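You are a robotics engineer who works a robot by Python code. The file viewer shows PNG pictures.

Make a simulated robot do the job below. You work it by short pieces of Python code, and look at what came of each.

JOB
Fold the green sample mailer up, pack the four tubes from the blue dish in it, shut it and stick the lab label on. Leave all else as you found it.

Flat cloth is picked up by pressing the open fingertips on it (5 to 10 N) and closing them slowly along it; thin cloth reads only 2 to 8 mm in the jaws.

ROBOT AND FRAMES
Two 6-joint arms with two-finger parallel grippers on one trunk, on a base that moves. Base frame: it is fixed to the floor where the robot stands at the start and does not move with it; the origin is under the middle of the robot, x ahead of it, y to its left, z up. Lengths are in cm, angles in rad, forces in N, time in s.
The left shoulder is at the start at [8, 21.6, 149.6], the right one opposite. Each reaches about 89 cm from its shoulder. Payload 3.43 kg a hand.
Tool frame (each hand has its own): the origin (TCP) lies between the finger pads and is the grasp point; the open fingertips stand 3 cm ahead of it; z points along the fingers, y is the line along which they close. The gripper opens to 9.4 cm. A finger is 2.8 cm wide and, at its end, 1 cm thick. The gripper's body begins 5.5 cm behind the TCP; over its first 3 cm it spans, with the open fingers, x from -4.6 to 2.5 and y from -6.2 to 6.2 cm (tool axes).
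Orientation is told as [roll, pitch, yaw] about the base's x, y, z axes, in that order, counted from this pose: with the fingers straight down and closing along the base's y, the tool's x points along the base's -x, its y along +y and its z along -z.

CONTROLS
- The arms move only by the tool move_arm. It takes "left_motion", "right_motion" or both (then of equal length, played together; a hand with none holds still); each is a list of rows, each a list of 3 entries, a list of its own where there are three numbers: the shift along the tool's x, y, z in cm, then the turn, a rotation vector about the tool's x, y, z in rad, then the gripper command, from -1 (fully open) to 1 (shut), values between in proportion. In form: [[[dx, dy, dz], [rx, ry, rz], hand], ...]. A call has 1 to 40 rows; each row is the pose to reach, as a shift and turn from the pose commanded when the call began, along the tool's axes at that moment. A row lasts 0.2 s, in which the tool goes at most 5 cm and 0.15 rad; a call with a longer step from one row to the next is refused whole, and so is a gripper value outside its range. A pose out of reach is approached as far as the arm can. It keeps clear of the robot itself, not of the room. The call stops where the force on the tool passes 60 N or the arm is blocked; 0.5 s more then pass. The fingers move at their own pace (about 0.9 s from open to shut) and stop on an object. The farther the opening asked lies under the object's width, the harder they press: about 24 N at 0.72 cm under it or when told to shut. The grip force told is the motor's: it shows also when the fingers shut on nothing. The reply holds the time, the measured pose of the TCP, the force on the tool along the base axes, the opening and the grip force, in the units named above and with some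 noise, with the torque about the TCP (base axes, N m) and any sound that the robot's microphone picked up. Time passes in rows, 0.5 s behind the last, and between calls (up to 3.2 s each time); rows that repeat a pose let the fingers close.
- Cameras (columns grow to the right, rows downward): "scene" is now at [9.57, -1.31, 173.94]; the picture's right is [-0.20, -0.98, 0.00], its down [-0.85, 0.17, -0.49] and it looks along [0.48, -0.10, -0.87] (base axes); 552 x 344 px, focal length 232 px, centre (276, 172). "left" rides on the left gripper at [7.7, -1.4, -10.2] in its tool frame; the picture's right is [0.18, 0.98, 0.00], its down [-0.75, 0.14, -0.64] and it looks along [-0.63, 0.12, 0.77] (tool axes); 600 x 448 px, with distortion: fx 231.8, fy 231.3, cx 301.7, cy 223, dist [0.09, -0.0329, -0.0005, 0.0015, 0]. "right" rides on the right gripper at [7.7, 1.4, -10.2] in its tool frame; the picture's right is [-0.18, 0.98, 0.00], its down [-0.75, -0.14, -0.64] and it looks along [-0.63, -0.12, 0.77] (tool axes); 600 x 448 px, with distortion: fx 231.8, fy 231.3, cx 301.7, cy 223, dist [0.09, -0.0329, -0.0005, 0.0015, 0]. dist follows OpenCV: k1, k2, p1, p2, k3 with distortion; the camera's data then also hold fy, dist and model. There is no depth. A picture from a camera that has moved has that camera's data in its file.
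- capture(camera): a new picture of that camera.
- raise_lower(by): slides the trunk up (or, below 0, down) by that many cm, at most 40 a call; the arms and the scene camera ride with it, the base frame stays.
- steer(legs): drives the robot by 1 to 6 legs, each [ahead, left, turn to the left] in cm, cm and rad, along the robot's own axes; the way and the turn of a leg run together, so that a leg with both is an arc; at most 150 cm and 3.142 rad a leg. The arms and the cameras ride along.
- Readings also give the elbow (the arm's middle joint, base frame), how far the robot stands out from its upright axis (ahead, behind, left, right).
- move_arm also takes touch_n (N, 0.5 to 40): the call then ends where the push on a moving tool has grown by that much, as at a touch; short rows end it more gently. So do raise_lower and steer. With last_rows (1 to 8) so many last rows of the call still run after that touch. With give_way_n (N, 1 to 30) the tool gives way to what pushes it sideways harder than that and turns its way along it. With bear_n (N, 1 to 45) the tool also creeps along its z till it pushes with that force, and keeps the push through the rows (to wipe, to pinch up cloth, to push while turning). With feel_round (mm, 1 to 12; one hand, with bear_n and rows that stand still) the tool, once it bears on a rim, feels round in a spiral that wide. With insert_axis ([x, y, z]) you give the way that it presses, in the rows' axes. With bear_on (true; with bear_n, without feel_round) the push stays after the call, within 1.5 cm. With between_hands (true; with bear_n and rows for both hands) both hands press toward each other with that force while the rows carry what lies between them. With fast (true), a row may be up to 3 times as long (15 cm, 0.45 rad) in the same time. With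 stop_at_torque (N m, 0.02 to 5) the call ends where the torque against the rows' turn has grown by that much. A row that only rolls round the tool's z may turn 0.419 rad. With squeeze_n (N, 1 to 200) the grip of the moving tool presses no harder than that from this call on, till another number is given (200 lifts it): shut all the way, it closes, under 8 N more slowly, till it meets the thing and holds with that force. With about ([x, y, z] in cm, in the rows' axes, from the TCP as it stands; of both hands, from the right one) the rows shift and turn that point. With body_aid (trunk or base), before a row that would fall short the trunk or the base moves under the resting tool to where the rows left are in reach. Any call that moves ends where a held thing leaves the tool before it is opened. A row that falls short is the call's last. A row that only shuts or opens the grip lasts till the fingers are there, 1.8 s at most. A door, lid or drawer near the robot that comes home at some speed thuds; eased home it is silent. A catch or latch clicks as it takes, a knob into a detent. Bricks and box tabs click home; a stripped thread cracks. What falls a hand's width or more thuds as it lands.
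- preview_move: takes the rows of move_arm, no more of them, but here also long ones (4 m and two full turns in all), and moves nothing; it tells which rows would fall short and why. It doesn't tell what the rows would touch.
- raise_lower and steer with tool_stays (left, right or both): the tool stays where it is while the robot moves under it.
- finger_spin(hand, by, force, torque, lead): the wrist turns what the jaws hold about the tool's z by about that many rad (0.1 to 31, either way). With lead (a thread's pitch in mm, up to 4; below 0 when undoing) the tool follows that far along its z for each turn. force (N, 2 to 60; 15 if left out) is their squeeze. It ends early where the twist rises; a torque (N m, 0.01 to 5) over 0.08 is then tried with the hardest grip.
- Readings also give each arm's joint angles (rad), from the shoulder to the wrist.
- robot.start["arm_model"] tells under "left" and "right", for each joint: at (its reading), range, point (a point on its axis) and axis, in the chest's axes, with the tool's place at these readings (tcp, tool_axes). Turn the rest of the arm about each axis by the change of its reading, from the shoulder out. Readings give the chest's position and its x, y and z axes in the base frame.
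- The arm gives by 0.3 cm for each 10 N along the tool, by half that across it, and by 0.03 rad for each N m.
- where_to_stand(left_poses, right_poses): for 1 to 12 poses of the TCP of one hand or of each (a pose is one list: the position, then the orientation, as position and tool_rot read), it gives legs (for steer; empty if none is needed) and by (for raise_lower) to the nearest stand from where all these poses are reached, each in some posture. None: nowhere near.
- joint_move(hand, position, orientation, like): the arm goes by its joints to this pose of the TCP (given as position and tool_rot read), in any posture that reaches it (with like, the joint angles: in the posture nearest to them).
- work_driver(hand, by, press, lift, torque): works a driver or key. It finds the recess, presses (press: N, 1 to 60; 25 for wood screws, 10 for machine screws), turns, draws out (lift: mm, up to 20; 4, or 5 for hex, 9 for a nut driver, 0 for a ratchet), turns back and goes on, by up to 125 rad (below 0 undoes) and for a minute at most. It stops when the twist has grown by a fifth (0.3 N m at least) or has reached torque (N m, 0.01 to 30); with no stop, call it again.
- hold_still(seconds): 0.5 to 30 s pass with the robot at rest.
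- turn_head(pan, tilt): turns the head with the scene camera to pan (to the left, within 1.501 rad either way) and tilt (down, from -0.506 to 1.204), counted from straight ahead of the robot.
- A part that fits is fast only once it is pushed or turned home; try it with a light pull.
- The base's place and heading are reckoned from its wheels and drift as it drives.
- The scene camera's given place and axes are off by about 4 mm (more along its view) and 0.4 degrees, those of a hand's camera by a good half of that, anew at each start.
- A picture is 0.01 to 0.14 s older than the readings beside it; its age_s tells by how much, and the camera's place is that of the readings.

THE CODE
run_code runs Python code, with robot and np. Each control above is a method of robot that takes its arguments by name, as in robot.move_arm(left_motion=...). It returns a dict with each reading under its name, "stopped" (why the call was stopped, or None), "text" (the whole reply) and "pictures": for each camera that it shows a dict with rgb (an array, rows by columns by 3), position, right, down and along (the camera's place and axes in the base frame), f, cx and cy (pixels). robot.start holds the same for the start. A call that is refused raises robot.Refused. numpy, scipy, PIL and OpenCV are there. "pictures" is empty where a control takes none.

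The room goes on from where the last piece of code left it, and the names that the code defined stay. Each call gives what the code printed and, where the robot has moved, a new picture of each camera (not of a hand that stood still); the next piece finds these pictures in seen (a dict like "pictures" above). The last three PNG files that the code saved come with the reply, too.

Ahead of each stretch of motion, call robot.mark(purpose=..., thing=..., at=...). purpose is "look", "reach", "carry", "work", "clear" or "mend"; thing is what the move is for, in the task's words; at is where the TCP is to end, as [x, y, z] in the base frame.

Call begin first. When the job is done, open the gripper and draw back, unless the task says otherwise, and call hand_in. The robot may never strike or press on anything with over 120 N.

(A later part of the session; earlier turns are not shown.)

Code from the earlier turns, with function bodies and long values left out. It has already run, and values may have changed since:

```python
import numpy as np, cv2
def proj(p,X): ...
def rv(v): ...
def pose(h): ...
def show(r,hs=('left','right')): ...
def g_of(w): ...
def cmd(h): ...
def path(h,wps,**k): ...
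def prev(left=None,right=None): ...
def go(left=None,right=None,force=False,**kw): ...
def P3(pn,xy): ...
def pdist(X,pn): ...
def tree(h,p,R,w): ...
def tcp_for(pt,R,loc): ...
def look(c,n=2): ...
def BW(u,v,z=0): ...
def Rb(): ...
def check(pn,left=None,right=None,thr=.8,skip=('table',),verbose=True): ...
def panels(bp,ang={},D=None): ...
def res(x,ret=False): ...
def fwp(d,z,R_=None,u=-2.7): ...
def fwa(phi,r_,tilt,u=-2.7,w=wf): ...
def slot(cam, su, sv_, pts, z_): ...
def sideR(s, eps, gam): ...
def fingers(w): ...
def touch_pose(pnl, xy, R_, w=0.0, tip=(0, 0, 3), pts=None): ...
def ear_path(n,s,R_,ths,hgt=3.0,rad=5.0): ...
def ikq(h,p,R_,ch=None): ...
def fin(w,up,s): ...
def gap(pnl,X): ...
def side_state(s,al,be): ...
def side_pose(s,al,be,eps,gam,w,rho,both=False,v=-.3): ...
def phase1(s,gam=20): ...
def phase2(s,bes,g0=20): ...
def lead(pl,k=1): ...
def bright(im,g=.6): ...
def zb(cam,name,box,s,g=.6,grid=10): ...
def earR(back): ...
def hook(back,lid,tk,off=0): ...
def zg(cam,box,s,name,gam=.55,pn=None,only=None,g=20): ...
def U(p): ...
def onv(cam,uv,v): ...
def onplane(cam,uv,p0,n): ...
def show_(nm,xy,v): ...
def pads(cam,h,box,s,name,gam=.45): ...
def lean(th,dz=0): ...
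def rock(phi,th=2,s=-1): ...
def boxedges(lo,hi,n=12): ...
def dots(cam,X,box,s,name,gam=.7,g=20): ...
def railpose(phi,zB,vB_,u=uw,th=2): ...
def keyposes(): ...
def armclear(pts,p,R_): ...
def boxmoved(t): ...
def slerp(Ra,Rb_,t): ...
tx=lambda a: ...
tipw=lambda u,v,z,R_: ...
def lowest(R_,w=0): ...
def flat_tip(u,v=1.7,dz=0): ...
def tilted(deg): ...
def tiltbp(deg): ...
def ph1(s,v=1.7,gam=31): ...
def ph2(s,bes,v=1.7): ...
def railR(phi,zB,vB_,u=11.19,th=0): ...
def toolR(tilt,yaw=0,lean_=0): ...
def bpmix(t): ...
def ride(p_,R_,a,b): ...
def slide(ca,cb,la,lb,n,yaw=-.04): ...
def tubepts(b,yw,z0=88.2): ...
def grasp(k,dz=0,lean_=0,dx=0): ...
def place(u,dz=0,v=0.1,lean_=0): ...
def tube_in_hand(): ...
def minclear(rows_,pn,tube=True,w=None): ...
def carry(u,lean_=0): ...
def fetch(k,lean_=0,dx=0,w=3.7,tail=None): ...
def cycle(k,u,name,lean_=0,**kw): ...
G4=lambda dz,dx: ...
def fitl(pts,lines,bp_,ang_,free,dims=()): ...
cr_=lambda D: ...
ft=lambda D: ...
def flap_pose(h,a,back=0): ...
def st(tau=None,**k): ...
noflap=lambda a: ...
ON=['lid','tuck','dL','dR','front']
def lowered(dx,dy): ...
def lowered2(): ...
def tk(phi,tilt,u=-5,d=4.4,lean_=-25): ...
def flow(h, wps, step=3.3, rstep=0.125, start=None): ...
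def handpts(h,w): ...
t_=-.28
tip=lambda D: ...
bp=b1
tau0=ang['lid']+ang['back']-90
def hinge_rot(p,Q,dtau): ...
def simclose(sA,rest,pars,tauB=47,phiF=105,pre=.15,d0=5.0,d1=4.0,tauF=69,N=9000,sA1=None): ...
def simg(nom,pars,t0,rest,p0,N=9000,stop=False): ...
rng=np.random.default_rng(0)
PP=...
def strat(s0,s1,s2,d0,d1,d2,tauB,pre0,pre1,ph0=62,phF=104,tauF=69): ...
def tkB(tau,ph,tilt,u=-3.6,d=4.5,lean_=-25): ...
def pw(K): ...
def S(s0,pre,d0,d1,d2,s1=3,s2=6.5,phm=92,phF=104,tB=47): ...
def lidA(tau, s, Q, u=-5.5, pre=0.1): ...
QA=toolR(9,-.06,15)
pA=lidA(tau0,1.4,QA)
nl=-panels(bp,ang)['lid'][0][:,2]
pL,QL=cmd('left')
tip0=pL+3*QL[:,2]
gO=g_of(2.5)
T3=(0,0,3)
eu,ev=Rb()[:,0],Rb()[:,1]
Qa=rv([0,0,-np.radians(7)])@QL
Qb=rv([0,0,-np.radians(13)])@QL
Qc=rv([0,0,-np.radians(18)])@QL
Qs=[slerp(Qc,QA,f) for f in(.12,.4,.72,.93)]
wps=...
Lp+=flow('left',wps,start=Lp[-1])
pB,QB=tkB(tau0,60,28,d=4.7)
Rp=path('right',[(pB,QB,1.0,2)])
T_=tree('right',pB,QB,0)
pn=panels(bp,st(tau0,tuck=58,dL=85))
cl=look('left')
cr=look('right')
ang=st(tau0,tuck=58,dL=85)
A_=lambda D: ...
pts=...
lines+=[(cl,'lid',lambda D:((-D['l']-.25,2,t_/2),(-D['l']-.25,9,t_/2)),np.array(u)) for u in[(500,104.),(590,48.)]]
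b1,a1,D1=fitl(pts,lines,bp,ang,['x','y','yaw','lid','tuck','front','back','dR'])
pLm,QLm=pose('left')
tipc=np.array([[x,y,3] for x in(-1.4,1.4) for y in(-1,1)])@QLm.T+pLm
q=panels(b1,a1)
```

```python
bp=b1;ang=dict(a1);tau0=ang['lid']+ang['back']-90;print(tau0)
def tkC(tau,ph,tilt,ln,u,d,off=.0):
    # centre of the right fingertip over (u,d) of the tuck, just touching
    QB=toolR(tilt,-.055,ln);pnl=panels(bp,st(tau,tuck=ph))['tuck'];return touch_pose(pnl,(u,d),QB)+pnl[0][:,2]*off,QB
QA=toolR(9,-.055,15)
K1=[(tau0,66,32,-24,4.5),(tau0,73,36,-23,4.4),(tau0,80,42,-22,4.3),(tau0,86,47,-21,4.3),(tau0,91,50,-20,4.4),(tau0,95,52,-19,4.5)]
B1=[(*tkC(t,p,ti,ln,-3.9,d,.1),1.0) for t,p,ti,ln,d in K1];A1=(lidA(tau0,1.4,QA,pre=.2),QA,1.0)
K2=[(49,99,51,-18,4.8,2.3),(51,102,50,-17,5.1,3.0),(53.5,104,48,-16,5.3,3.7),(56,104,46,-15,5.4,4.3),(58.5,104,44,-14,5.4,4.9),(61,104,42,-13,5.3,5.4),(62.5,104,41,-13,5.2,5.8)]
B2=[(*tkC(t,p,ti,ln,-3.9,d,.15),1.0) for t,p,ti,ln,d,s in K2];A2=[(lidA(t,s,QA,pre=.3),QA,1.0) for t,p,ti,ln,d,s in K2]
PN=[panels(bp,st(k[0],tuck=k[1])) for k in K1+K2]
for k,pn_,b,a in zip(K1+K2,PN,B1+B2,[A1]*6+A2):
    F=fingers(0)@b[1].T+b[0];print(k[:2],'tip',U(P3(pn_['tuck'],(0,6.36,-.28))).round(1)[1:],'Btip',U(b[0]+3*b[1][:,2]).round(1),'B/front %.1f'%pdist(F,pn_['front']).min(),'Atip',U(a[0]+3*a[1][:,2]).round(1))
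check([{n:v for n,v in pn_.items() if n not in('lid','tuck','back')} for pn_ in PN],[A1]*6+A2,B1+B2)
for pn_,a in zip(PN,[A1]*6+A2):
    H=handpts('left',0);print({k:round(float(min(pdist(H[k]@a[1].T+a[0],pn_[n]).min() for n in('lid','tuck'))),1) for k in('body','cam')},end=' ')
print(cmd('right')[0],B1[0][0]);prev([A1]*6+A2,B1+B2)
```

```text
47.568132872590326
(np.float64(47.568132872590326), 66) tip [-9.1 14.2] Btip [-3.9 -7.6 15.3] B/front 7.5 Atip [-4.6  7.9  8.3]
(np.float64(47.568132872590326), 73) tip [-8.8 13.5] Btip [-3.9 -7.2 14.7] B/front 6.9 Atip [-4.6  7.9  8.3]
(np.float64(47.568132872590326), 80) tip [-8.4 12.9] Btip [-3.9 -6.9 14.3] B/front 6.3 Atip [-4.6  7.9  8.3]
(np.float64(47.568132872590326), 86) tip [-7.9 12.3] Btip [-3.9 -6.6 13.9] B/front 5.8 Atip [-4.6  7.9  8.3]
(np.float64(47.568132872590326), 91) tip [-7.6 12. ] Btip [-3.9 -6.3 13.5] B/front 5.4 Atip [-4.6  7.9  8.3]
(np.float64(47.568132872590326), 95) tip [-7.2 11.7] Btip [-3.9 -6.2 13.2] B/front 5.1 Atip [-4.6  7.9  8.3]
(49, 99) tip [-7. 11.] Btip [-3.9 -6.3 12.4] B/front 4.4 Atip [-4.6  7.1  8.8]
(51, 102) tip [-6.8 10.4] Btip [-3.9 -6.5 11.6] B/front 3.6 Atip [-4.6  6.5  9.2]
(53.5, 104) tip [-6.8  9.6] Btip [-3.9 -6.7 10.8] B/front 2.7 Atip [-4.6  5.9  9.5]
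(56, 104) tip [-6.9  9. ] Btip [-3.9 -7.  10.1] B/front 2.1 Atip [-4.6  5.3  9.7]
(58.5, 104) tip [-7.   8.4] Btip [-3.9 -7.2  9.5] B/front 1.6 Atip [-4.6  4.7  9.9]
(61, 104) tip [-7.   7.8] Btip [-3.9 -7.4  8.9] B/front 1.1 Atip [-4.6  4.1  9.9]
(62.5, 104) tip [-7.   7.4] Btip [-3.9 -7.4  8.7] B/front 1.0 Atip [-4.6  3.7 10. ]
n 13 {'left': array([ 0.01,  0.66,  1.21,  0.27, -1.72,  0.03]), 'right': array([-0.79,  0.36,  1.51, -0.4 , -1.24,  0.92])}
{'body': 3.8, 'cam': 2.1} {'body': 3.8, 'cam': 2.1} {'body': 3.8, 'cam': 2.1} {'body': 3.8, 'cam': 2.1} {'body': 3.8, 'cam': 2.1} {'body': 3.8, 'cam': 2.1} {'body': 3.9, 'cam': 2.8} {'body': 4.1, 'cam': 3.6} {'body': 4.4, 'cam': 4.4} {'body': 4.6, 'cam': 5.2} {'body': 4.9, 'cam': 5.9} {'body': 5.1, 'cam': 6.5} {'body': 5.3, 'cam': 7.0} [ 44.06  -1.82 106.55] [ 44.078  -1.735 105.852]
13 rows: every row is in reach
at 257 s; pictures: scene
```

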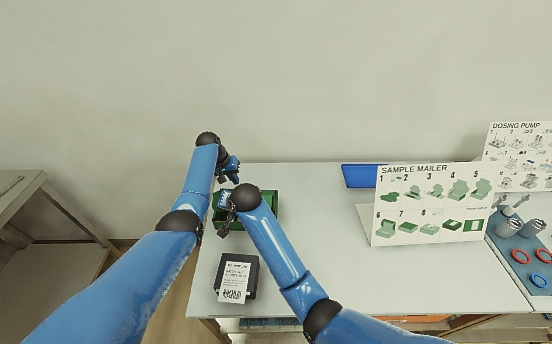

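```python
pl_,Ql_=cmd('left');pr_,Qr_=cmd('right')
robot.mark(purpose='work',thing='tuck flap of the green sample mailer',at=B1[-1][0].round(1).tolist())
r=go([(pl_*.3+A1[0]*.7,QA,1.0),A1,A1],[(pr_,Qr_,1.0),(pr_*.5+B1[0][0]*.5,slerp(Qr_,B1[0][1],.5),1.0)]+B1+[B1[-1]])
pn=panels(bp,st(tau0,tuck=95))
cs=look('scene');cl=look('left');cr=look('right')
zg(cl,(0,0,600,320),2,'l.png',pn=pn,only=ON+['back','sL']);zg(cr,(0,0,460,340),3,'r.png',pn=pn,only=ON+['sR','sL'])
```

```text
t 259.5 stopped None base [57.89, -57.09, 1.557] chest [57.71, -57.22, 141.1]
left [42.56, 14.95, 99.63] [-0.258, -0.155, 1.552] F [-0.4, -0.7, 2.0] T [0.01, 0.03, 0.04] w 0.0 g 19.4 q [0.0, 0.817, 0.0, 0.876, 0.26, -1.539, -0.012]
right [43.85, -1.04, 103.22] [0.507, -0.835, 1.123] F [-0.5, -2.8, 1.8] T [-0.07, 0.01, 0.03] w 0.01 g 18.6 q [-0.806, 0.312, 0.0, 1.614, -0.527, -1.133, 1.035]
>> left joints allow a turn about the tool's z of: [2.967, -2.967]
>> right joints allow a turn about the tool's z of: [1.047, -3.84]
at 259 s; pictures: scene, right, left, l.png, r.png
```

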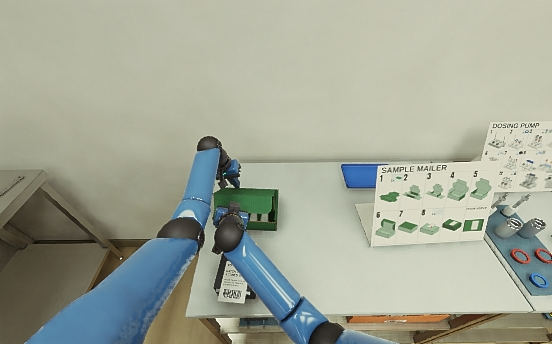

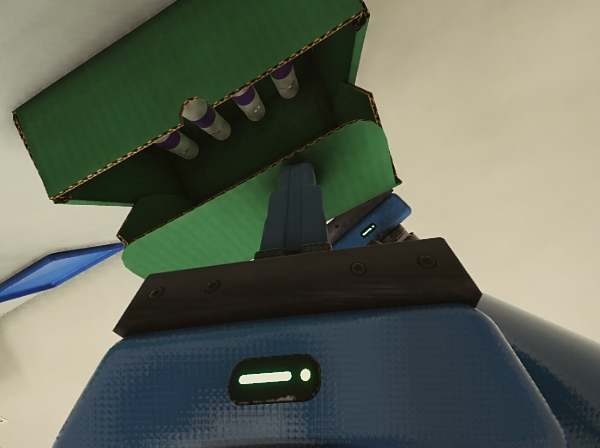

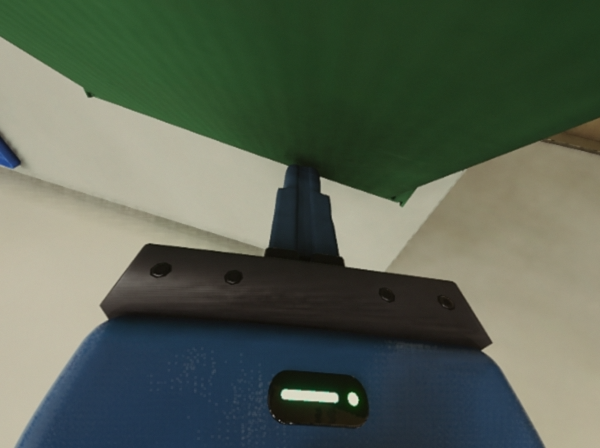

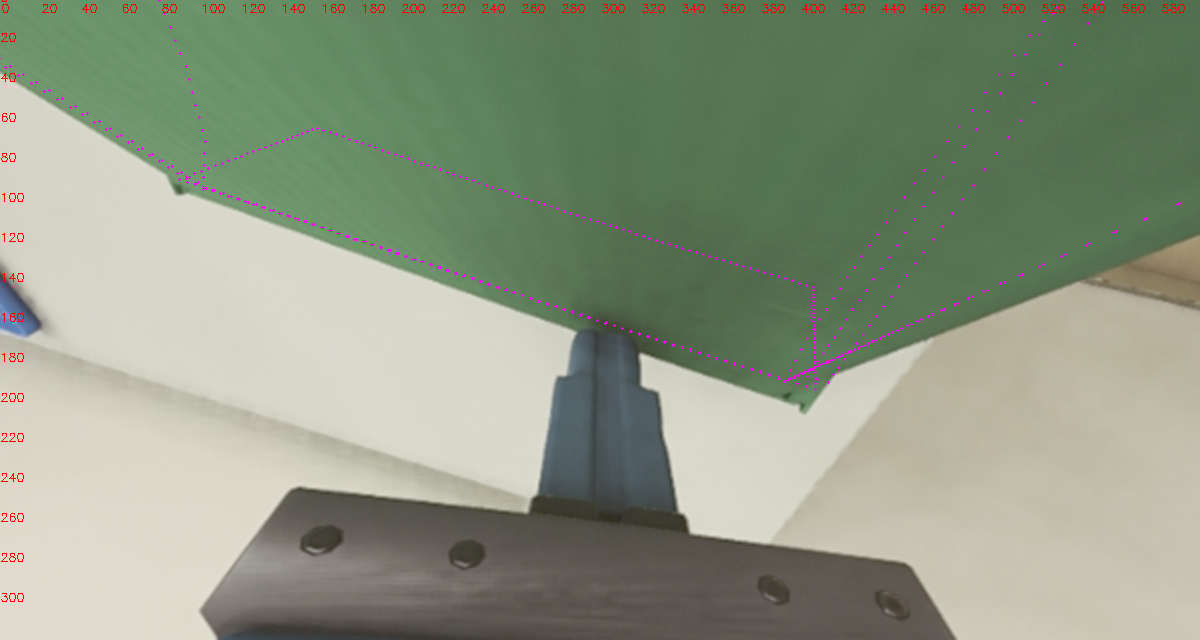

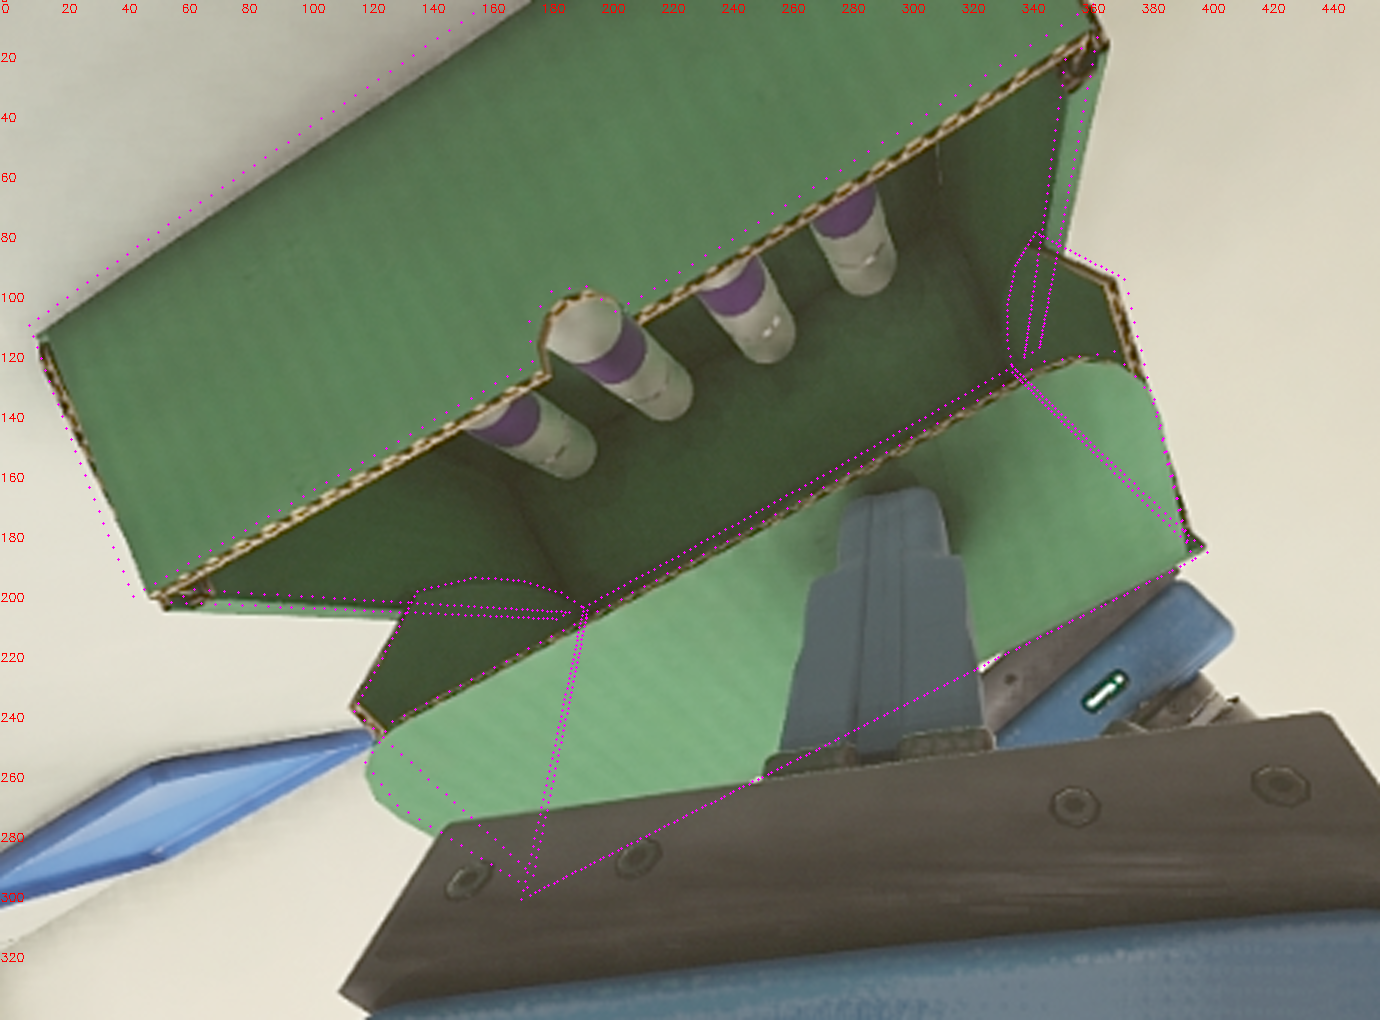

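```python
a_=np.array
pts=[(cr,'front',lambda D:(-A_(D),D['Hf'],t_),a_([48.8,198.5])),(cr,'front',lambda D:(A_(D),D['Hf'],t_),a_([363.5,9.5])),
     (cr,'front',lambda D:(-A_(D),0,t_),a_([13.5,111.])),
     (cr,'lid',lambda D:(-D['l'],D['Ld'],t_/2),a_([401.5,181.5])),(cr,'dR',lambda D:(-11.7,D['Df'],0),a_([119.5,234.5])),(cr,'dL',lambda D:(11.7,D['Df'],0),a_([367.8,95.2])),
     (cl,'back',lambda D:(-A_(D),D['Hb'],t_),a_([402,205.5])),(cl,'back',lambda D:(A_(D),D['Hb'],t_),a_([88.5,96]))]
lines=[(cr,'tuck',tip,a_(u)) for u in [(139.5,237.8),(232.8,184.5),(332.8,127.8)]]+[(cr,'tuck',((-5,0,t_),(5,0,t_)),a_((329.5,217.2)))]+[(cr,'front',((-5,0,t_),(5,0,t_)),a_((176.2,-.5)))]
lines+=[(cr,'tuck',lambda D:((D['k'],0,t_),(D['k'],3,t_)),a_((143,277.5))),(cr,'tuck',lambda D:((-D['k'],0,t_),(-D['k'],3,t_)),a_((388.5,150.)))]
lines+=[(cl,'lid',((-5,0,t_),(5,0,t_)),a_(u)) for u in[(199.5,132),(349.5,184.5)]]
lines+=[(cl,'lid',lambda D:((-D['l']-.25,2,t_/2),(-D['l']-.25,9,t_/2)),a_(u)) for u in[(499.5,155.5),(589.5,120.)]]
b1,a1,D1=fitl(pts,lines,bp,st(tau0,tuck=93),['x','y','yaw','lid','tuck','front','back','dR','dL'])
q=panels(b1,a1);pLm,QLm=pose('left');pRm,QRm=pose('right')
print('A gap',pdist(fingers(0)@QLm.T+pLm,q['lid']).min(),'B gap',pdist(fingers(0)@QRm.T+pRm,q['tuck']).min())
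```

```text
fit [47.505  7.89  88.22  -0.064  0.     0.   ] {'lid': 45.7, 'tuck': 92.6, 'front': 85.4, 'back': 92.6, 'dR': 88.9, 'dL': 88.2} {} res [ 0.9 -0.6 -0.3 -0.9  0.3 -2.3 -1.2  2.4 -0.3 -0.7  0.   0.1 -1.7 -4.6
  2.3 -0.5 -2.4 -0.1  0.5  3.2  0.3  0.2 -0.6  1.4  0.3  0.4 -0. ]
A gap 0.20023213113593463 B gap 0.24461912877129668
at 259 s; pictures: none, as the robot has not moved
```

```python
bp=b1;ang=dict(a1);tau0=ang['lid']+ang['back']-90
QA=toolR(9,-.055,15)
K2=[(49,97,52,-18,4.7,2.1),(50.5,101,51,-17,5.0,2.7),(52.5,104,49,-16,5.2,3.3),(55,105,47,-15,5.3,3.9),(57.5,105,45,-14,5.4,4.5),(60,105,43,-13,5.3,5.1),(62,105,41,-13,5.2,5.6)]
B2=[(*tkC(t,p,ti,ln,-3.9,d,.15),1.0) for t,p,ti,ln,d,s in K2];A2=[(lidA(t,s,QA,pre=.33),QA,1.0) for t,p,ti,ln,d,s in K2]
PN=[panels(bp,st(k[0],tuck=k[1])) for k in K2]
for k,pn_,b,a in zip(K2,PN,B2,A2):
    F=fingers(0)@b[1].T+b[0];print(k[:2],'tip',U(P3(pn_['tuck'],(0,6.36,-.28))).round(1)[1:],'Btip',U(b[0]+3*b[1][:,2]).round(1),'B/front %.1f'%pdist(F,pn_['front']).min(),'Atip',U(a[0]+3*a[1][:,2]).round(1))
print('ftop',U(P3(PN[0]['front'],(0,6.9))),U(cmd('left')[0]+3*QA[:,2]),U(cmd('right')[0]+3*cmd('right')[1][:,2]))
check([{n:v for n,v in pn_.items() if n not in('lid','tuck','back')} for pn_ in PN],A2,B2)
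robot.mark(purpose='work',thing='lid of the green sample mailer',at=A2[-1][0].round(1).tolist())
r=go(A2,B2)
pn=PN[-1]
cs=look('scene');cl=look('left');cr=look('right')
zg(cl,(0,0,600,320),2,'l.png',pn=pn,only=ON+['back','sL']);zg(cr,(0,0,460,340),3,'r.png',pn=pn,only=ON+['sR','sL'])
```

```text
(49, 97) tip [-7.5 11.2] Btip [-3.9 -6.7 12.6] B/front 4.5 Atip [-4.6  6.9  8.6]
(50.5, 101) tip [-7.3 10.5] Btip [-3.9 -6.8 11.8] B/front 3.7 Atip [-4.6  6.4  9. ]
(52.5, 104) tip [-7.1  9.9] Btip [-3.9 -7.  11.1] B/front 3.0 Atip [-4.6  5.9  9.3]
(55, 105) tip [-7.1  9.2] Btip [-3.9 -7.2 10.4] B/front 2.4 Atip [-4.6  5.3  9.5]
(57.5, 105) tip [-7.2  8.6] Btip [-3.9 -7.4  9.7] B/front 1.8 Atip [-4.6  4.7  9.7]
(60, 105) tip [-7.2  8. ] Btip [-3.9 -7.6  9.2] B/front 1.4 Atip [-4.6  4.1  9.8]
(62, 105) tip [-7.3  7.5] Btip [-3.9 -7.7  8.8] B/front 1.2 Atip [-4.6  3.5  9.9]
ftop [-0.    -7.865  6.767] [-4.626  7.205  8.548] [-3.866 -6.852 13.202]
n 7 {'left': array([ 0.  ,  0.68,  1.17,  0.27, -1.69,  0.03]), 'right': array([-0.78,  0.36,  1.5 , -0.4 , -1.23,  0.92])}
t 261.2 stopped None base [57.88, -57.09, 1.557] chest [57.7, -57.19, 141.11]
left [42.25, 11.34, 100.84] [-0.268, -0.159, 1.562] F [0.2, 3.6, 1.1] T [0.09, 0.02, 0.01] w 0.0 g 18.4 q [0.005, 0.675, 0.0, 1.176, 0.269, -1.688, 0.035]
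right [43.5, -1.69, 99.3] [0.303, -0.686, 1.313] F [0.2, -3.7, 4.5] T [0.11, -0.04, 0.01] w 0.01 g 18.5 q [-0.782, 0.361, 0.0, 1.513, -0.393, -1.244, 0.92]
>> left joints allow a turn about the tool's z of: [2.967, -2.967]
>> right joints allow a turn about the tool's z of: [1.222, -3.84]
at 261 s; pictures: scene, right, left, l.png, r.png
```

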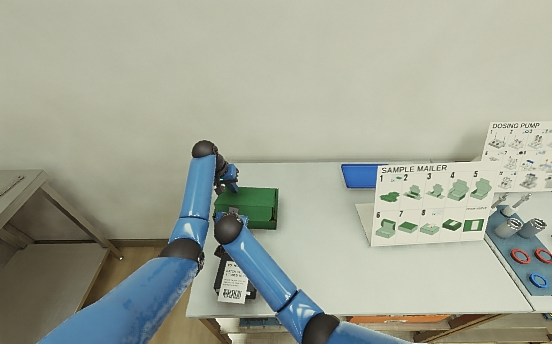

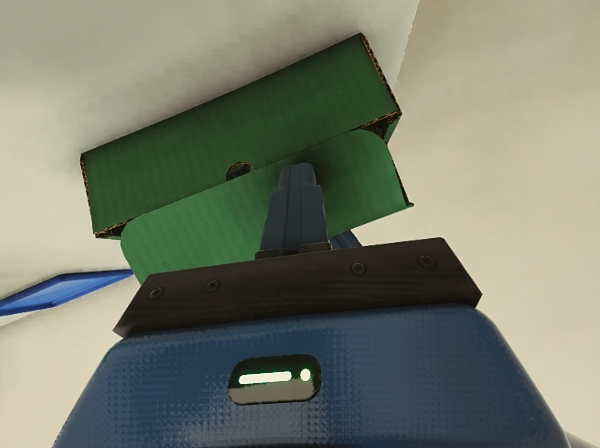

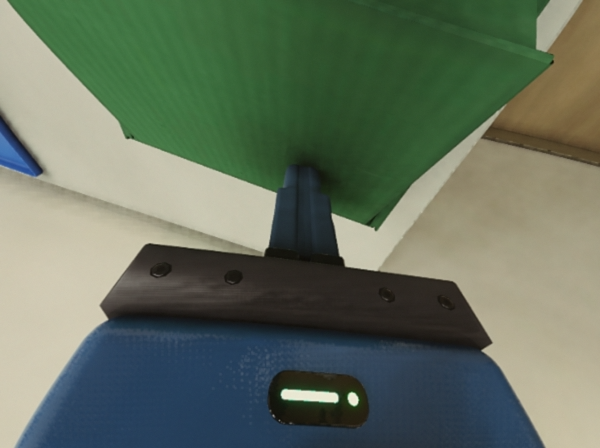

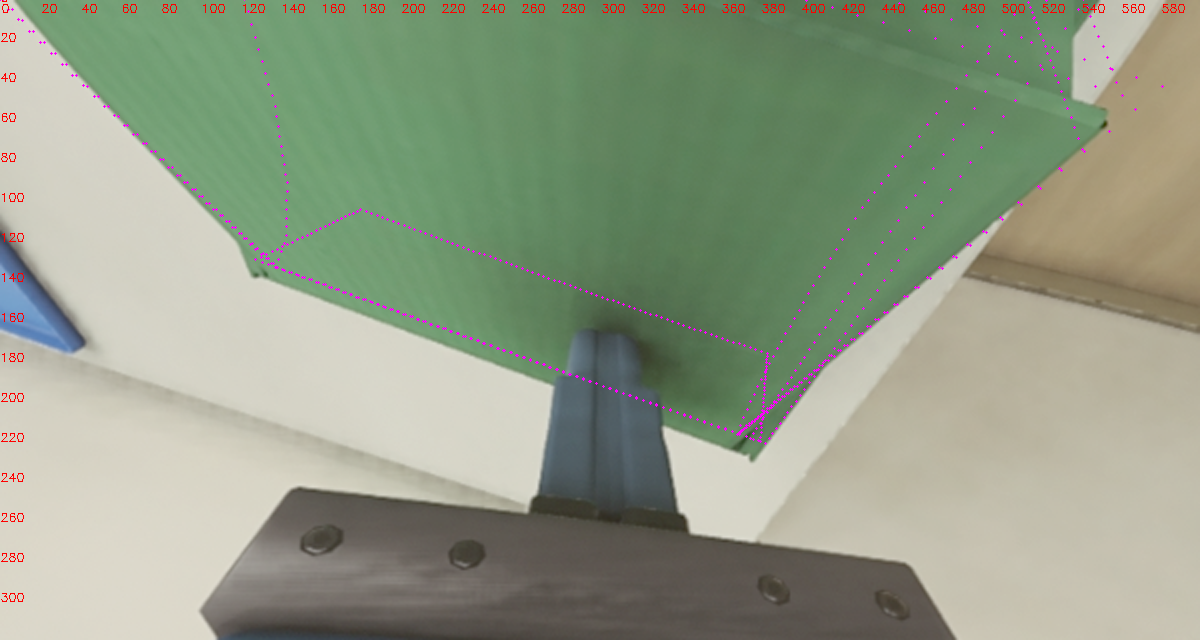

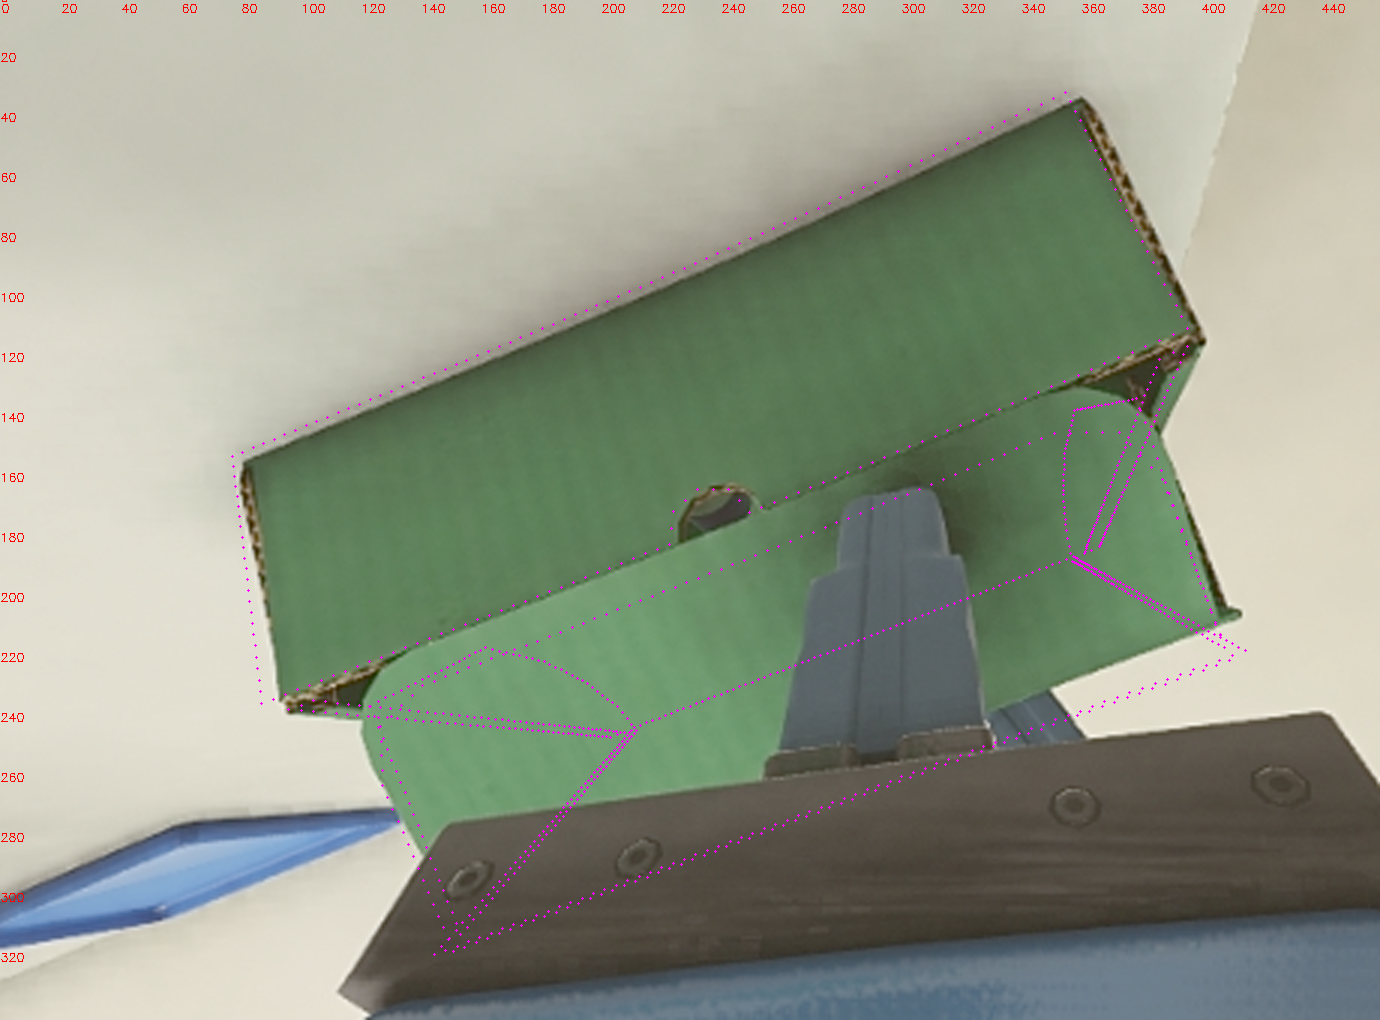

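```python
zg(cr,(75,190,175,260),12,'r1.png',g=10,gam=.5);zg(cr,(320,95,420,165),12,'r2.png',g=10,gam=.5);zg(cr,(205,145,275,195),16,'r3.png',g=10,gam=.5)
```

```text
at 261 s; pictures: r1.png, r2.png, r3.png
```

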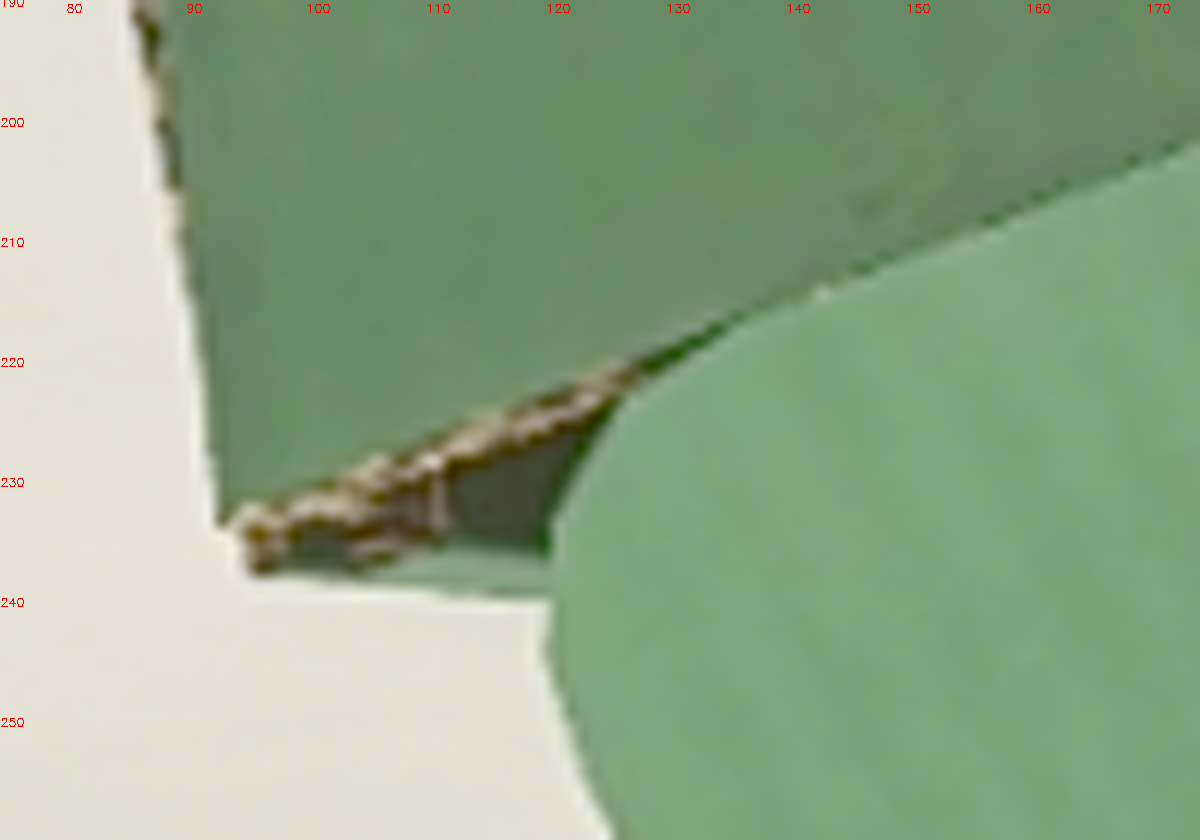

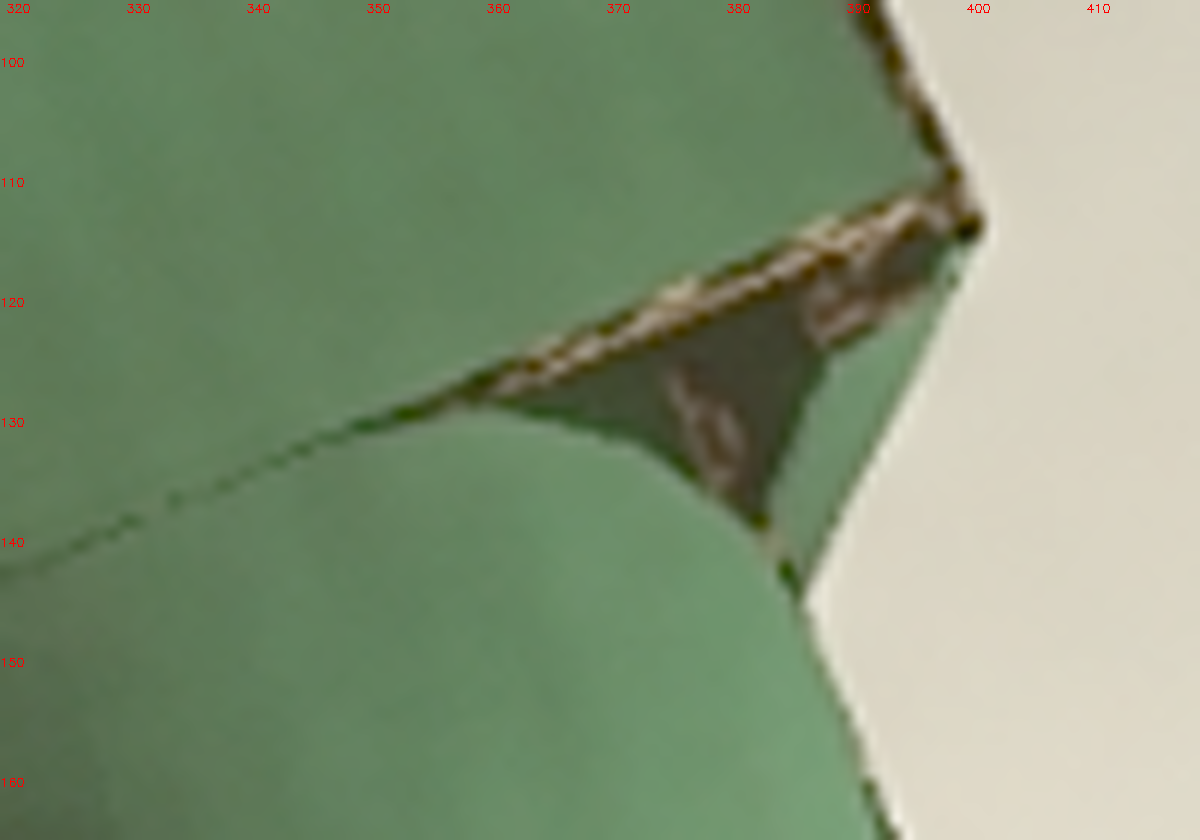

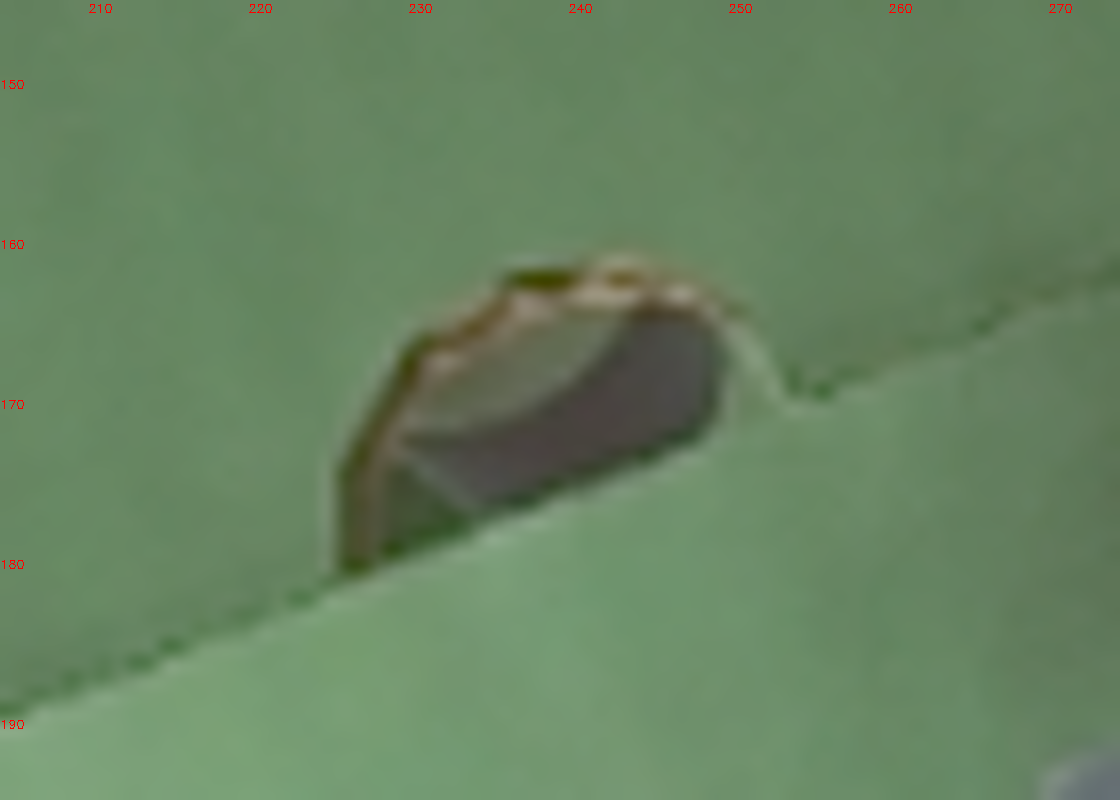

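```python
pts=[(cr,'front',lambda D:(-A_(D),D['Hf'],t_),a_([93.5,232])),(cr,'front',lambda D:(A_(D),D['Hf'],t_),a_([397.,109.])),
     (cr,'front',lambda D:(-A_(D),0,t_),a_([81.5,153.])),(cr,'front',lambda D:(A_(D),0,t_),a_([360.,32.5])),
     (cr,'lid',lambda D:(-D['l'],D['Ld'],t_/2),a_([413,204.3])),
     (cl,'lid',lambda D:(-D['l'],D['Ld'],t_/2),a_([553,59.])),
     (cl,'back',lambda D:(-A_(D),D['Hb'],t_),a_([376,230.5])),(cl,'back',lambda D:(A_(D),D['Hb'],t_),a_([127,138.]))]
tipo=lambda D:((-5,D['Tk'],t_),(5,D['Tk'],t_))
lines=[(cr,'tuck',tipo,a_(u)) for u in [(150,211.2),(225,181.),(330,138.3)]]+[(cr,'tuck',((-5,0,t_),(5,0,t_)),a_((331,235.5)))]
lines+=[(cr,'tuck',lambda D:((D['k'],0,t_),(D['k'],3,t_)),a_(u)) for u in((140,284.),(125,259.5))]+[(cr,'tuck',lambda D:((-D['k'],0,t_),(-D['k'],3,t_)),a_(u)) for u in((392,165.),(406,203))]
lines+=[(cl,'lid',((-5,0,t_),(5,0,t_)),a_(u)) for u in[(199.5,164),(349.5,219.5)]]
lines+=[(cl,'tuck',lambda D:((-D['k'],0,t_),(-D['k'],3,t_)),a_(u)) for u in[(535.5,45),(536,22)]]
for fr,dm in((['x','y','yaw','lid','tuck','front','back'],()),(['x','y','yaw','lid','tuck','front','back'],('Tk','Ld','k')),(['x','y','yaw','lid','tuck','front','back','rx','z'],())):
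    b1,a1,D1=fitl(pts,lines,bp,st(64,tuck=100),fr,dm)
    q=panels(b1,a1,D1);print('  tip',[U(P3(q['tuck'],(0,D1['Tk'],z))).round(2)[1:] for z in(t_,0)],'wall',[U(P3(q['front'],(0,6.9,z))).round(2)[1:] for z in(t_,0)],'hinge',U(P3(q['lid'],(0,0))).round(2)[1:])
    pLm,QLm=pose('left');pRm,QRm=pose('right')
    print('  A gap',pdist(fingers(0)@QLm.T+pLm,q['lid']).min().round(2),'B gap',pdist(fingers(0)@QRm.T+pRm,q['tuck']).min().round(2),'B/front',pdist(fingers(0)@QRm.T+pRm,q['front']).min().round(2))
```

```text
fit [47.416  8.442 88.22  -0.079  0.     0.   ] {'lid': 65.7, 'tuck': 99.2, 'front': 85.8, 'back': 90.8} {} res [-1.4  0.8 -0.   2.8 -0.5 -2.2 -2.8  2.  -3.3  0.7  1.4  0.5 -2.4 -0.9
  4.1  1.  -1.   0.   0.4 -1.2 -0.3 -2.5  0.6  1.   1.1  1.5 -4.5 -1.9]
  tip [array([-7.14,  6.48]), array([-6.87,  6.41])] wall [array([-7.54,  6.75]), array([-7.26,  6.77])] hinge [7.83 6.72]
  A gap 0.08 B gap 0.73 B/front 1.85
fit [47.368  8.406 88.22  -0.073  0.     0.   ] {'lid': 64.5, 'tuck': 85.6, 'front': 85.9, 'back': 91.8} {'Tk': np.float64(6.23), 'Ld': np.float64(14.26), 'k': np.float64(9.76)} res [-0.9  0.9  0.4  1.8 -0.1 -2.  -2.7  0.5 -3.5  0.   0.6  0.6 -0.1 -2.2
  4.7  0.5 -0.7  0.2  0.3 -1.3 -1.   0.4  0.8  4.2  0.1 -0.3 -0.4 -1.9]
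  tip [array([-8.42,  7.13]), array([-8.18,  7.  ])] wall [array([-7.58,  6.75]), array([-7.3 ,  6.77])] hinge [7.66 6.72]
  A gap 0.14 B gap 0.01 B/front 1.82
fit [47.402  8.441 88.135 -0.076 -0.003  0.   ] {'lid': 65.3, 'tuck': 98.8, 'front': 85.7, 'back': 91.0} {} res [-1.1  0.1 -0.4  1.8 -0.3 -2.6 -3.2  0.9 -3.4  0.6  0.9  0.7 -1.7 -1.9
  5.6  0.9 -1.  -0.   0.2 -1.2 -0.6 -2.5  0.5  1.1  0.3  0.4 -4.4 -2.1]
  tip [array([-7.19,  6.5 ]), array([-6.92,  6.42])] wall [array([-7.54,  6.69]), array([-7.26,  6.71])] hinge [7.82 6.61]
  A gap 0.14 B gap 0.72 B/front 1.89
at 261 s; pictures: none, as the robot has not moved
```

```python
bp=(47.39,8.42,88.22,-.075,0,0);ang=dict(ang,back=91.3,front=85.8);ang=st(66.2,tuck=91)
q=panels(bp,ang);pRc,QRc=cmd('right');pRm,QRm=pose('right');pLc,QLc=cmd('left');pLm,QLm=pose('left')
print('tip',U(P3(q['tuck'],(0,6.36,t_))).round(2),'B gap',pdist(fingers(0)@QRm.T+pRm,q['tuck']).min().round(2),'A gap',pdist(fingers(0)@QLm.T+pLm,q['lid']).min().round(2))
print('B cmd',U(pRc+3*QRc[:,2]).round(2),'meas',U(pRm+3*QRm[:,2]).round(2),'A cmd',U(pLc+3*QLc[:,2]).round(2),'meas',U(pLm+3*QLm[:,2]).round(2))
for t,p,d in[(63.5,93,5.1),(62,98,4.9),(61.5,103,4.8),(61.5,107,4.7)]:
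    b=tkC(t,p,41,-13,-3.9,d,.25);q=panels(bp,st(t,tuck=p));print(t,p,'B',U(b[0]+3*b[1][:,2]).round(2),'tip',U(P3(q['tuck'],(0,6.36,t_))).round(2),'A',U(lidA(t,5.8,QA,pre=.3)+3*QA[:,2]).round(2))
```

```text
tip [-0.   -8.61  6.88] B gap 0.14 A gap 0.09
B cmd [-3.66 -8.26  8.76] meas [-3.67 -8.43  8.86] A cmd [-4.49  2.97  9.89] meas [-4.58  3.04  9.76]
63.5 93 B [-3.9  -8.28  8.86] tip [-0.   -8.39  7.53] A [-4.62  3.48  9.88]
62 98 B [-3.9  -7.82  9.26] tip [-0.   -7.86  7.71] A [-4.62  3.55 10.01]
61.5 103 B [-3.9  -7.46  9.32] tip [-0.   -7.32  7.66] A [-4.62  3.57 10.06]
61.5 107 B [-3.9  -7.19  9.3 ] tip [ 0.   -6.9   7.55] A [-4.62  3.57 10.06]
at 261 s; pictures: none, as the robot has not moved
```

```python
def sim2(K,pars,t0,p0,pmax,N=6000):
    muB,muA,mut,W,Ml,Mt,Mf,E=[np.array(x,float) for x in zip(*pars)];n=len(muB);L=14.5;th=.35;rad=np.radians;K=np.array(K,float)
    def geo(v0,t,p):
        H=np.stack([v0+7.7,np.full_like(v0,6.75)],-1);e=np.stack([-np.sin(t),np.cos(t)],-1);nl=np.stack([np.cos(t),np.sin(t)],-1)
        C=H+L*e;a=t+p;f=np.stack([-np.sin(a),np.cos(a)],-1);nt=np.stack([np.cos(a),np.sin(a)],-1);return H,e,nl,C,f,nt
    H,e,nl,C,f,nt=geo(np.zeros(1),rad(np.array([t0])),rad(np.array([p0])));A0=H+6.6*e+(th-.15)*nl;B0=C+3.6*f+(th-.2)*nt
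    v0=np.zeros(n);t=np.full(n,rad(t0));p=np.full(n,rad(p0));tp=t-E;pp=rad(pmax)-E;fA=np.full(n,1.5);fB=np.full(n,2.);ft=np.zeros(n);mf=-Mf
    sa0=sb0=None;cr_=lambda r,F:r[:,0]*F[:,1]-r[:,1]*F[:,0];dv=dt=np.zeros(n);log={};kk=1
    for i in range(N):
        x=i/(N-1)*K[-1,0];d=[np.interp(x,K[:,0],K[:,j]) for j in range(1,5)];A=A0+d[:2];B=B0+d[2:]
        H,e,nl,C,f,nt=geo(v0,t,p);sa=((A-H)*e).sum(1);sb=((B-C)*f).sum(1)
        NA=np.maximum(0,18*(th-((A-H)*nl).sum(1)));NB=np.maximum(0,25*(th-((B-C)*nt).sum(1)))*(sb<6.4)
        if sa0 is not None:fA=np.clip(fA+20*(sa-sa0),-muA*NA,muA*NA);fB=np.clip(fB+16*(sb-sb0),-muB*NB,muB*NB)
        sa0,sb0=sa,sb;FA=-nl*NA[:,None]+e*fA[:,None];FB=-nt*NB[:,None]+f*fB[:,None]
        Nt=np.maximum(0,W-FA[:,1]-FB[:,1]);ft=np.clip(ft-40*dv,-mut*Nt,mut*Nt)
        tp=np.maximum(tp,t-E);pp=np.maximum(pp,p-E);mf=np.clip(mf-3000*dt,-Mf,Mf)
        Qv=FA[:,0]+FB[:,0]+ft;Qp=cr_(B-C,FB)-Mt*(p-pp)/E;Qt=cr_(A-H,FA)+cr_(B-H,FB)-Ml*(t-tp)/E+mf
        dv=Qv/200;dt=Qt/22000;v0=v0+dv;t=t+dt;p=p+Qp/2500
        if x>=K[kk,0]-1e-9:
            tip=C+6.36*f+.15*nt;pc=lambda z:np.percentile(z,[5,50,95]).round(1)
            print(K[kk],'tipv',pc(tip[:,0]-v0),'tipz',pc(tip[:,1]),'slide',pc(v0),'tau',pc(np.degrees(t)),'phi',pc(np.degrees(p)),'NA',pc(NA),'NB',pc(NB));kk+=1
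P2=PP[:200].copy();P2[:,6]=rng.uniform(3,18,200)
sim2([(0,0,0,0,0),(.5,0,0,0,0),(1.5,0,.1,.15,.7),(2.5,0,.15,.7,1.1),(3.5,0,.15,1.2,1.2),(4,0,.15,1.2,1.2),(5,-.4,-.15,1.05,.9),(6,-.8,-.5,.9,.5)],P2,65.5,88,94)
print()
sim2([(0,0,0,0,0),(.5,0,0,0,0),(1.5,.1,.25,.15,.7),(2.5,.1,.35,.7,1.1),(3.5,.1,.35,1.2,1.2),(4,.1,.35,1.2,1.2),(5,-.4,-.1,1.05,.9),(6,-.8,-.5,.9,.5)],P2,65.5,88,94)
```

```text
[0.5 0.  0.  0.  0. ] tipv [-10.1  -9.   -8.4] tipz [7.  7.1 7.4] slide [0.  0.3 0.9] tau [66.  66.7 68.6] phi [70.1 82.6 88.2] NA [1.7 2.2 2.6] NB [3.1 4.3 5.4]
[1.5  0.   0.1  0.15 0.7 ] tipv [-10.7  -9.5  -8.8] tipz [7.4 7.7 8. ] slide [0.1 0.5 1.1] tau [64.6 66.2 68.3] phi [62.5 76.7 84.1] NA [1.9 2.7 4.8] NB [2.8 3.8 5. ]
[2.5  0.   0.15 0.7  1.1 ] tipv [-10.7  -9.5  -8.2] tipz [7.4 7.7 8.1] slide [0.2 0.7 1.2] tau [62.9 66.2 68.4] phi [61.8 76.5 90.1] NA [2.1 3.4 7.1] NB [3.4 4.7 6.4]
[3.5  0.   0.15 1.2  1.2 ] tipv [-10.7  -9.3  -7.4] tipz [7.1 7.6 8. ] slide [0.2 0.9 1.4] tau [61.9 66.2 68.7] phi [62.2 79.8 98.4] NA [2.4 4.8 9.7] NB [4.3 5.8 7.7]
[4.   0.   0.15 1.2  1.2 ] tipv [-10.8  -9.2  -7.4] tipz [7.1 7.6 8. ] slide [0.2 0.9 1.4] tau [61.9 66.2 68.8] phi [61.5 79.8 98.5] NA [2.3 4.8 9.8] NB [4.1 5.7 7.6]
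[ 5.   -0.4  -0.15  1.05  0.9 ] tipv [-11.2  -9.8  -7.3] tipz [6.6 7.1 7.7] slide [0.1 0.9 1.4] tau [63.6 69.  71.6] phi [55.1 73.7 98.9] NA [ 2.4  5.8 13.7] NB [2.4 5.4 7.9]
[ 6.  -0.8 -0.5  0.9  0.5] tipv [-11.6 -10.6  -7.1] tipz [5.9 6.5 7.3] slide [-0.1  0.9  1.3] tau [66.3 73.3 74.3] phi [ 49.8  63.7 100.7] NA [ 2.3  4.3 15.1] NB [0.6 4.2 8.6]

[0.5 0.  0.  0.  0. ] tipv [-10.1  -9.   -8.4] tipz [7.  7.1 7.4] slide [0.  0.3 0.9] tau [66.  66.7 68.6] phi [70.1 82.6 88.2] NA [1.7 2.2 2.6] NB [3.1 4.3 5.4]
[1.5  0.1  0.25 0.15 0.7 ] tipv [-10.8  -9.8  -9. ] tipz [7.7 7.9 8.3] slide [0.3 0.8 1.3] tau [64.5 66.1 68.2] phi [61.  73.1 81.9] NA [1.1 1.9 2.8] NB [2.3 3.1 4.1]
[2.5  0.1  0.35 0.7  1.1 ] tipv [-11.   -9.9  -8.4] tipz [7.8 8.  8.5] slide [0.3 1.  1.6] tau [62.5 66.2 68.1] phi [58.5 71.9 88.6] NA [1.2 2.1 5.7] NB [2.4 3.4 5.5]
[3.5  0.1  0.35 1.2  1.2 ] tipv [-10.9  -9.7  -7.6] tipz [7.5 7.9 8.3] slide [0.3 1.2 1.7] tau [61.4 66.2 68.2] phi [60.1 74.7 96. ] NA [1.9 3.2 8.2] NB [3.4 4.5 6.9]
[4.   0.1  0.35 1.2  1.2 ] tipv [-10.9  -9.7  -7.6] tipz [7.5 7.9 8.3] slide [0.3 1.2 1.7] tau [61.4 66.2 68.2] phi [60.  74.7 96.1] NA [2.  3.2 8.2] NB [3.3 4.4 6.8]
[ 5.   -0.4  -0.1   1.05  0.9 ] tipv [-11.4 -10.5  -7.7] tipz [6.8 7.2 7.9] slide [0.2 1.1 1.6] tau [64.7 70.2 71.6] phi [51.9 65.9 95.2] NA [ 2.5  4.3 11.8] NB [1.3 3.4 7.4]
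[ 6.  -0.8 -0.5  0.9  0.5] tipv [-11.7 -11.1  -7.9] tipz [6.1 6.7 7.4] slide [0.1 1.1 1.4] tau [67.7 73.9 74.4] phi [47.9 57.6 93.7] NA [ 2.6  3.9 12.6] NB [0.2 1.6 7.8]
at 261 s; pictures: none, as the robot has not moved
```

```python
r=robot.hold_still(seconds=.8);last=r;show(r)
cl=look('left',3);cs=look('scene',3)
zg(cl,(470,0,600,90),9,'l1.png',g=10,gam=.5)
zg(cl,(470,0,600,90),9,'l2.png',g=10,gam=.5,pn=panels(bp,st(65.3,tuck=88)),only=['tuck','sL','front','lid'])
zg(cs,(240,175,290,240),16,'s.png',g=10,gam=.5,pn=panels(bp,st(65.3,tuck=88)),only=['tuck','front'])
```

```text
t 262.0 stopped None base [57.88, -57.09, 1.557] chest [57.7, -57.18, 141.1]
left [42.25, 11.33, 100.82] [-0.268, -0.159, 1.562] F [0.4, 4.3, 1.1] T [0.08, 0.0, 0.03] w 0.0 g 19.4 q [0.005, 0.677, 0.0, 1.176, 0.269, -1.689, 0.035]
right [43.5, -1.69, 99.29] [0.302, -0.687, 1.316] F [-0.1, -2.5, 3.9] T [0.06, 0.0, 0.01] w 0.01 g 18.2 q [-0.782, 0.361, 0.0, 1.513, -0.393, -1.244, 0.92]
at 262 s; pictures: scene, l1.png, l2.png, s.png
```

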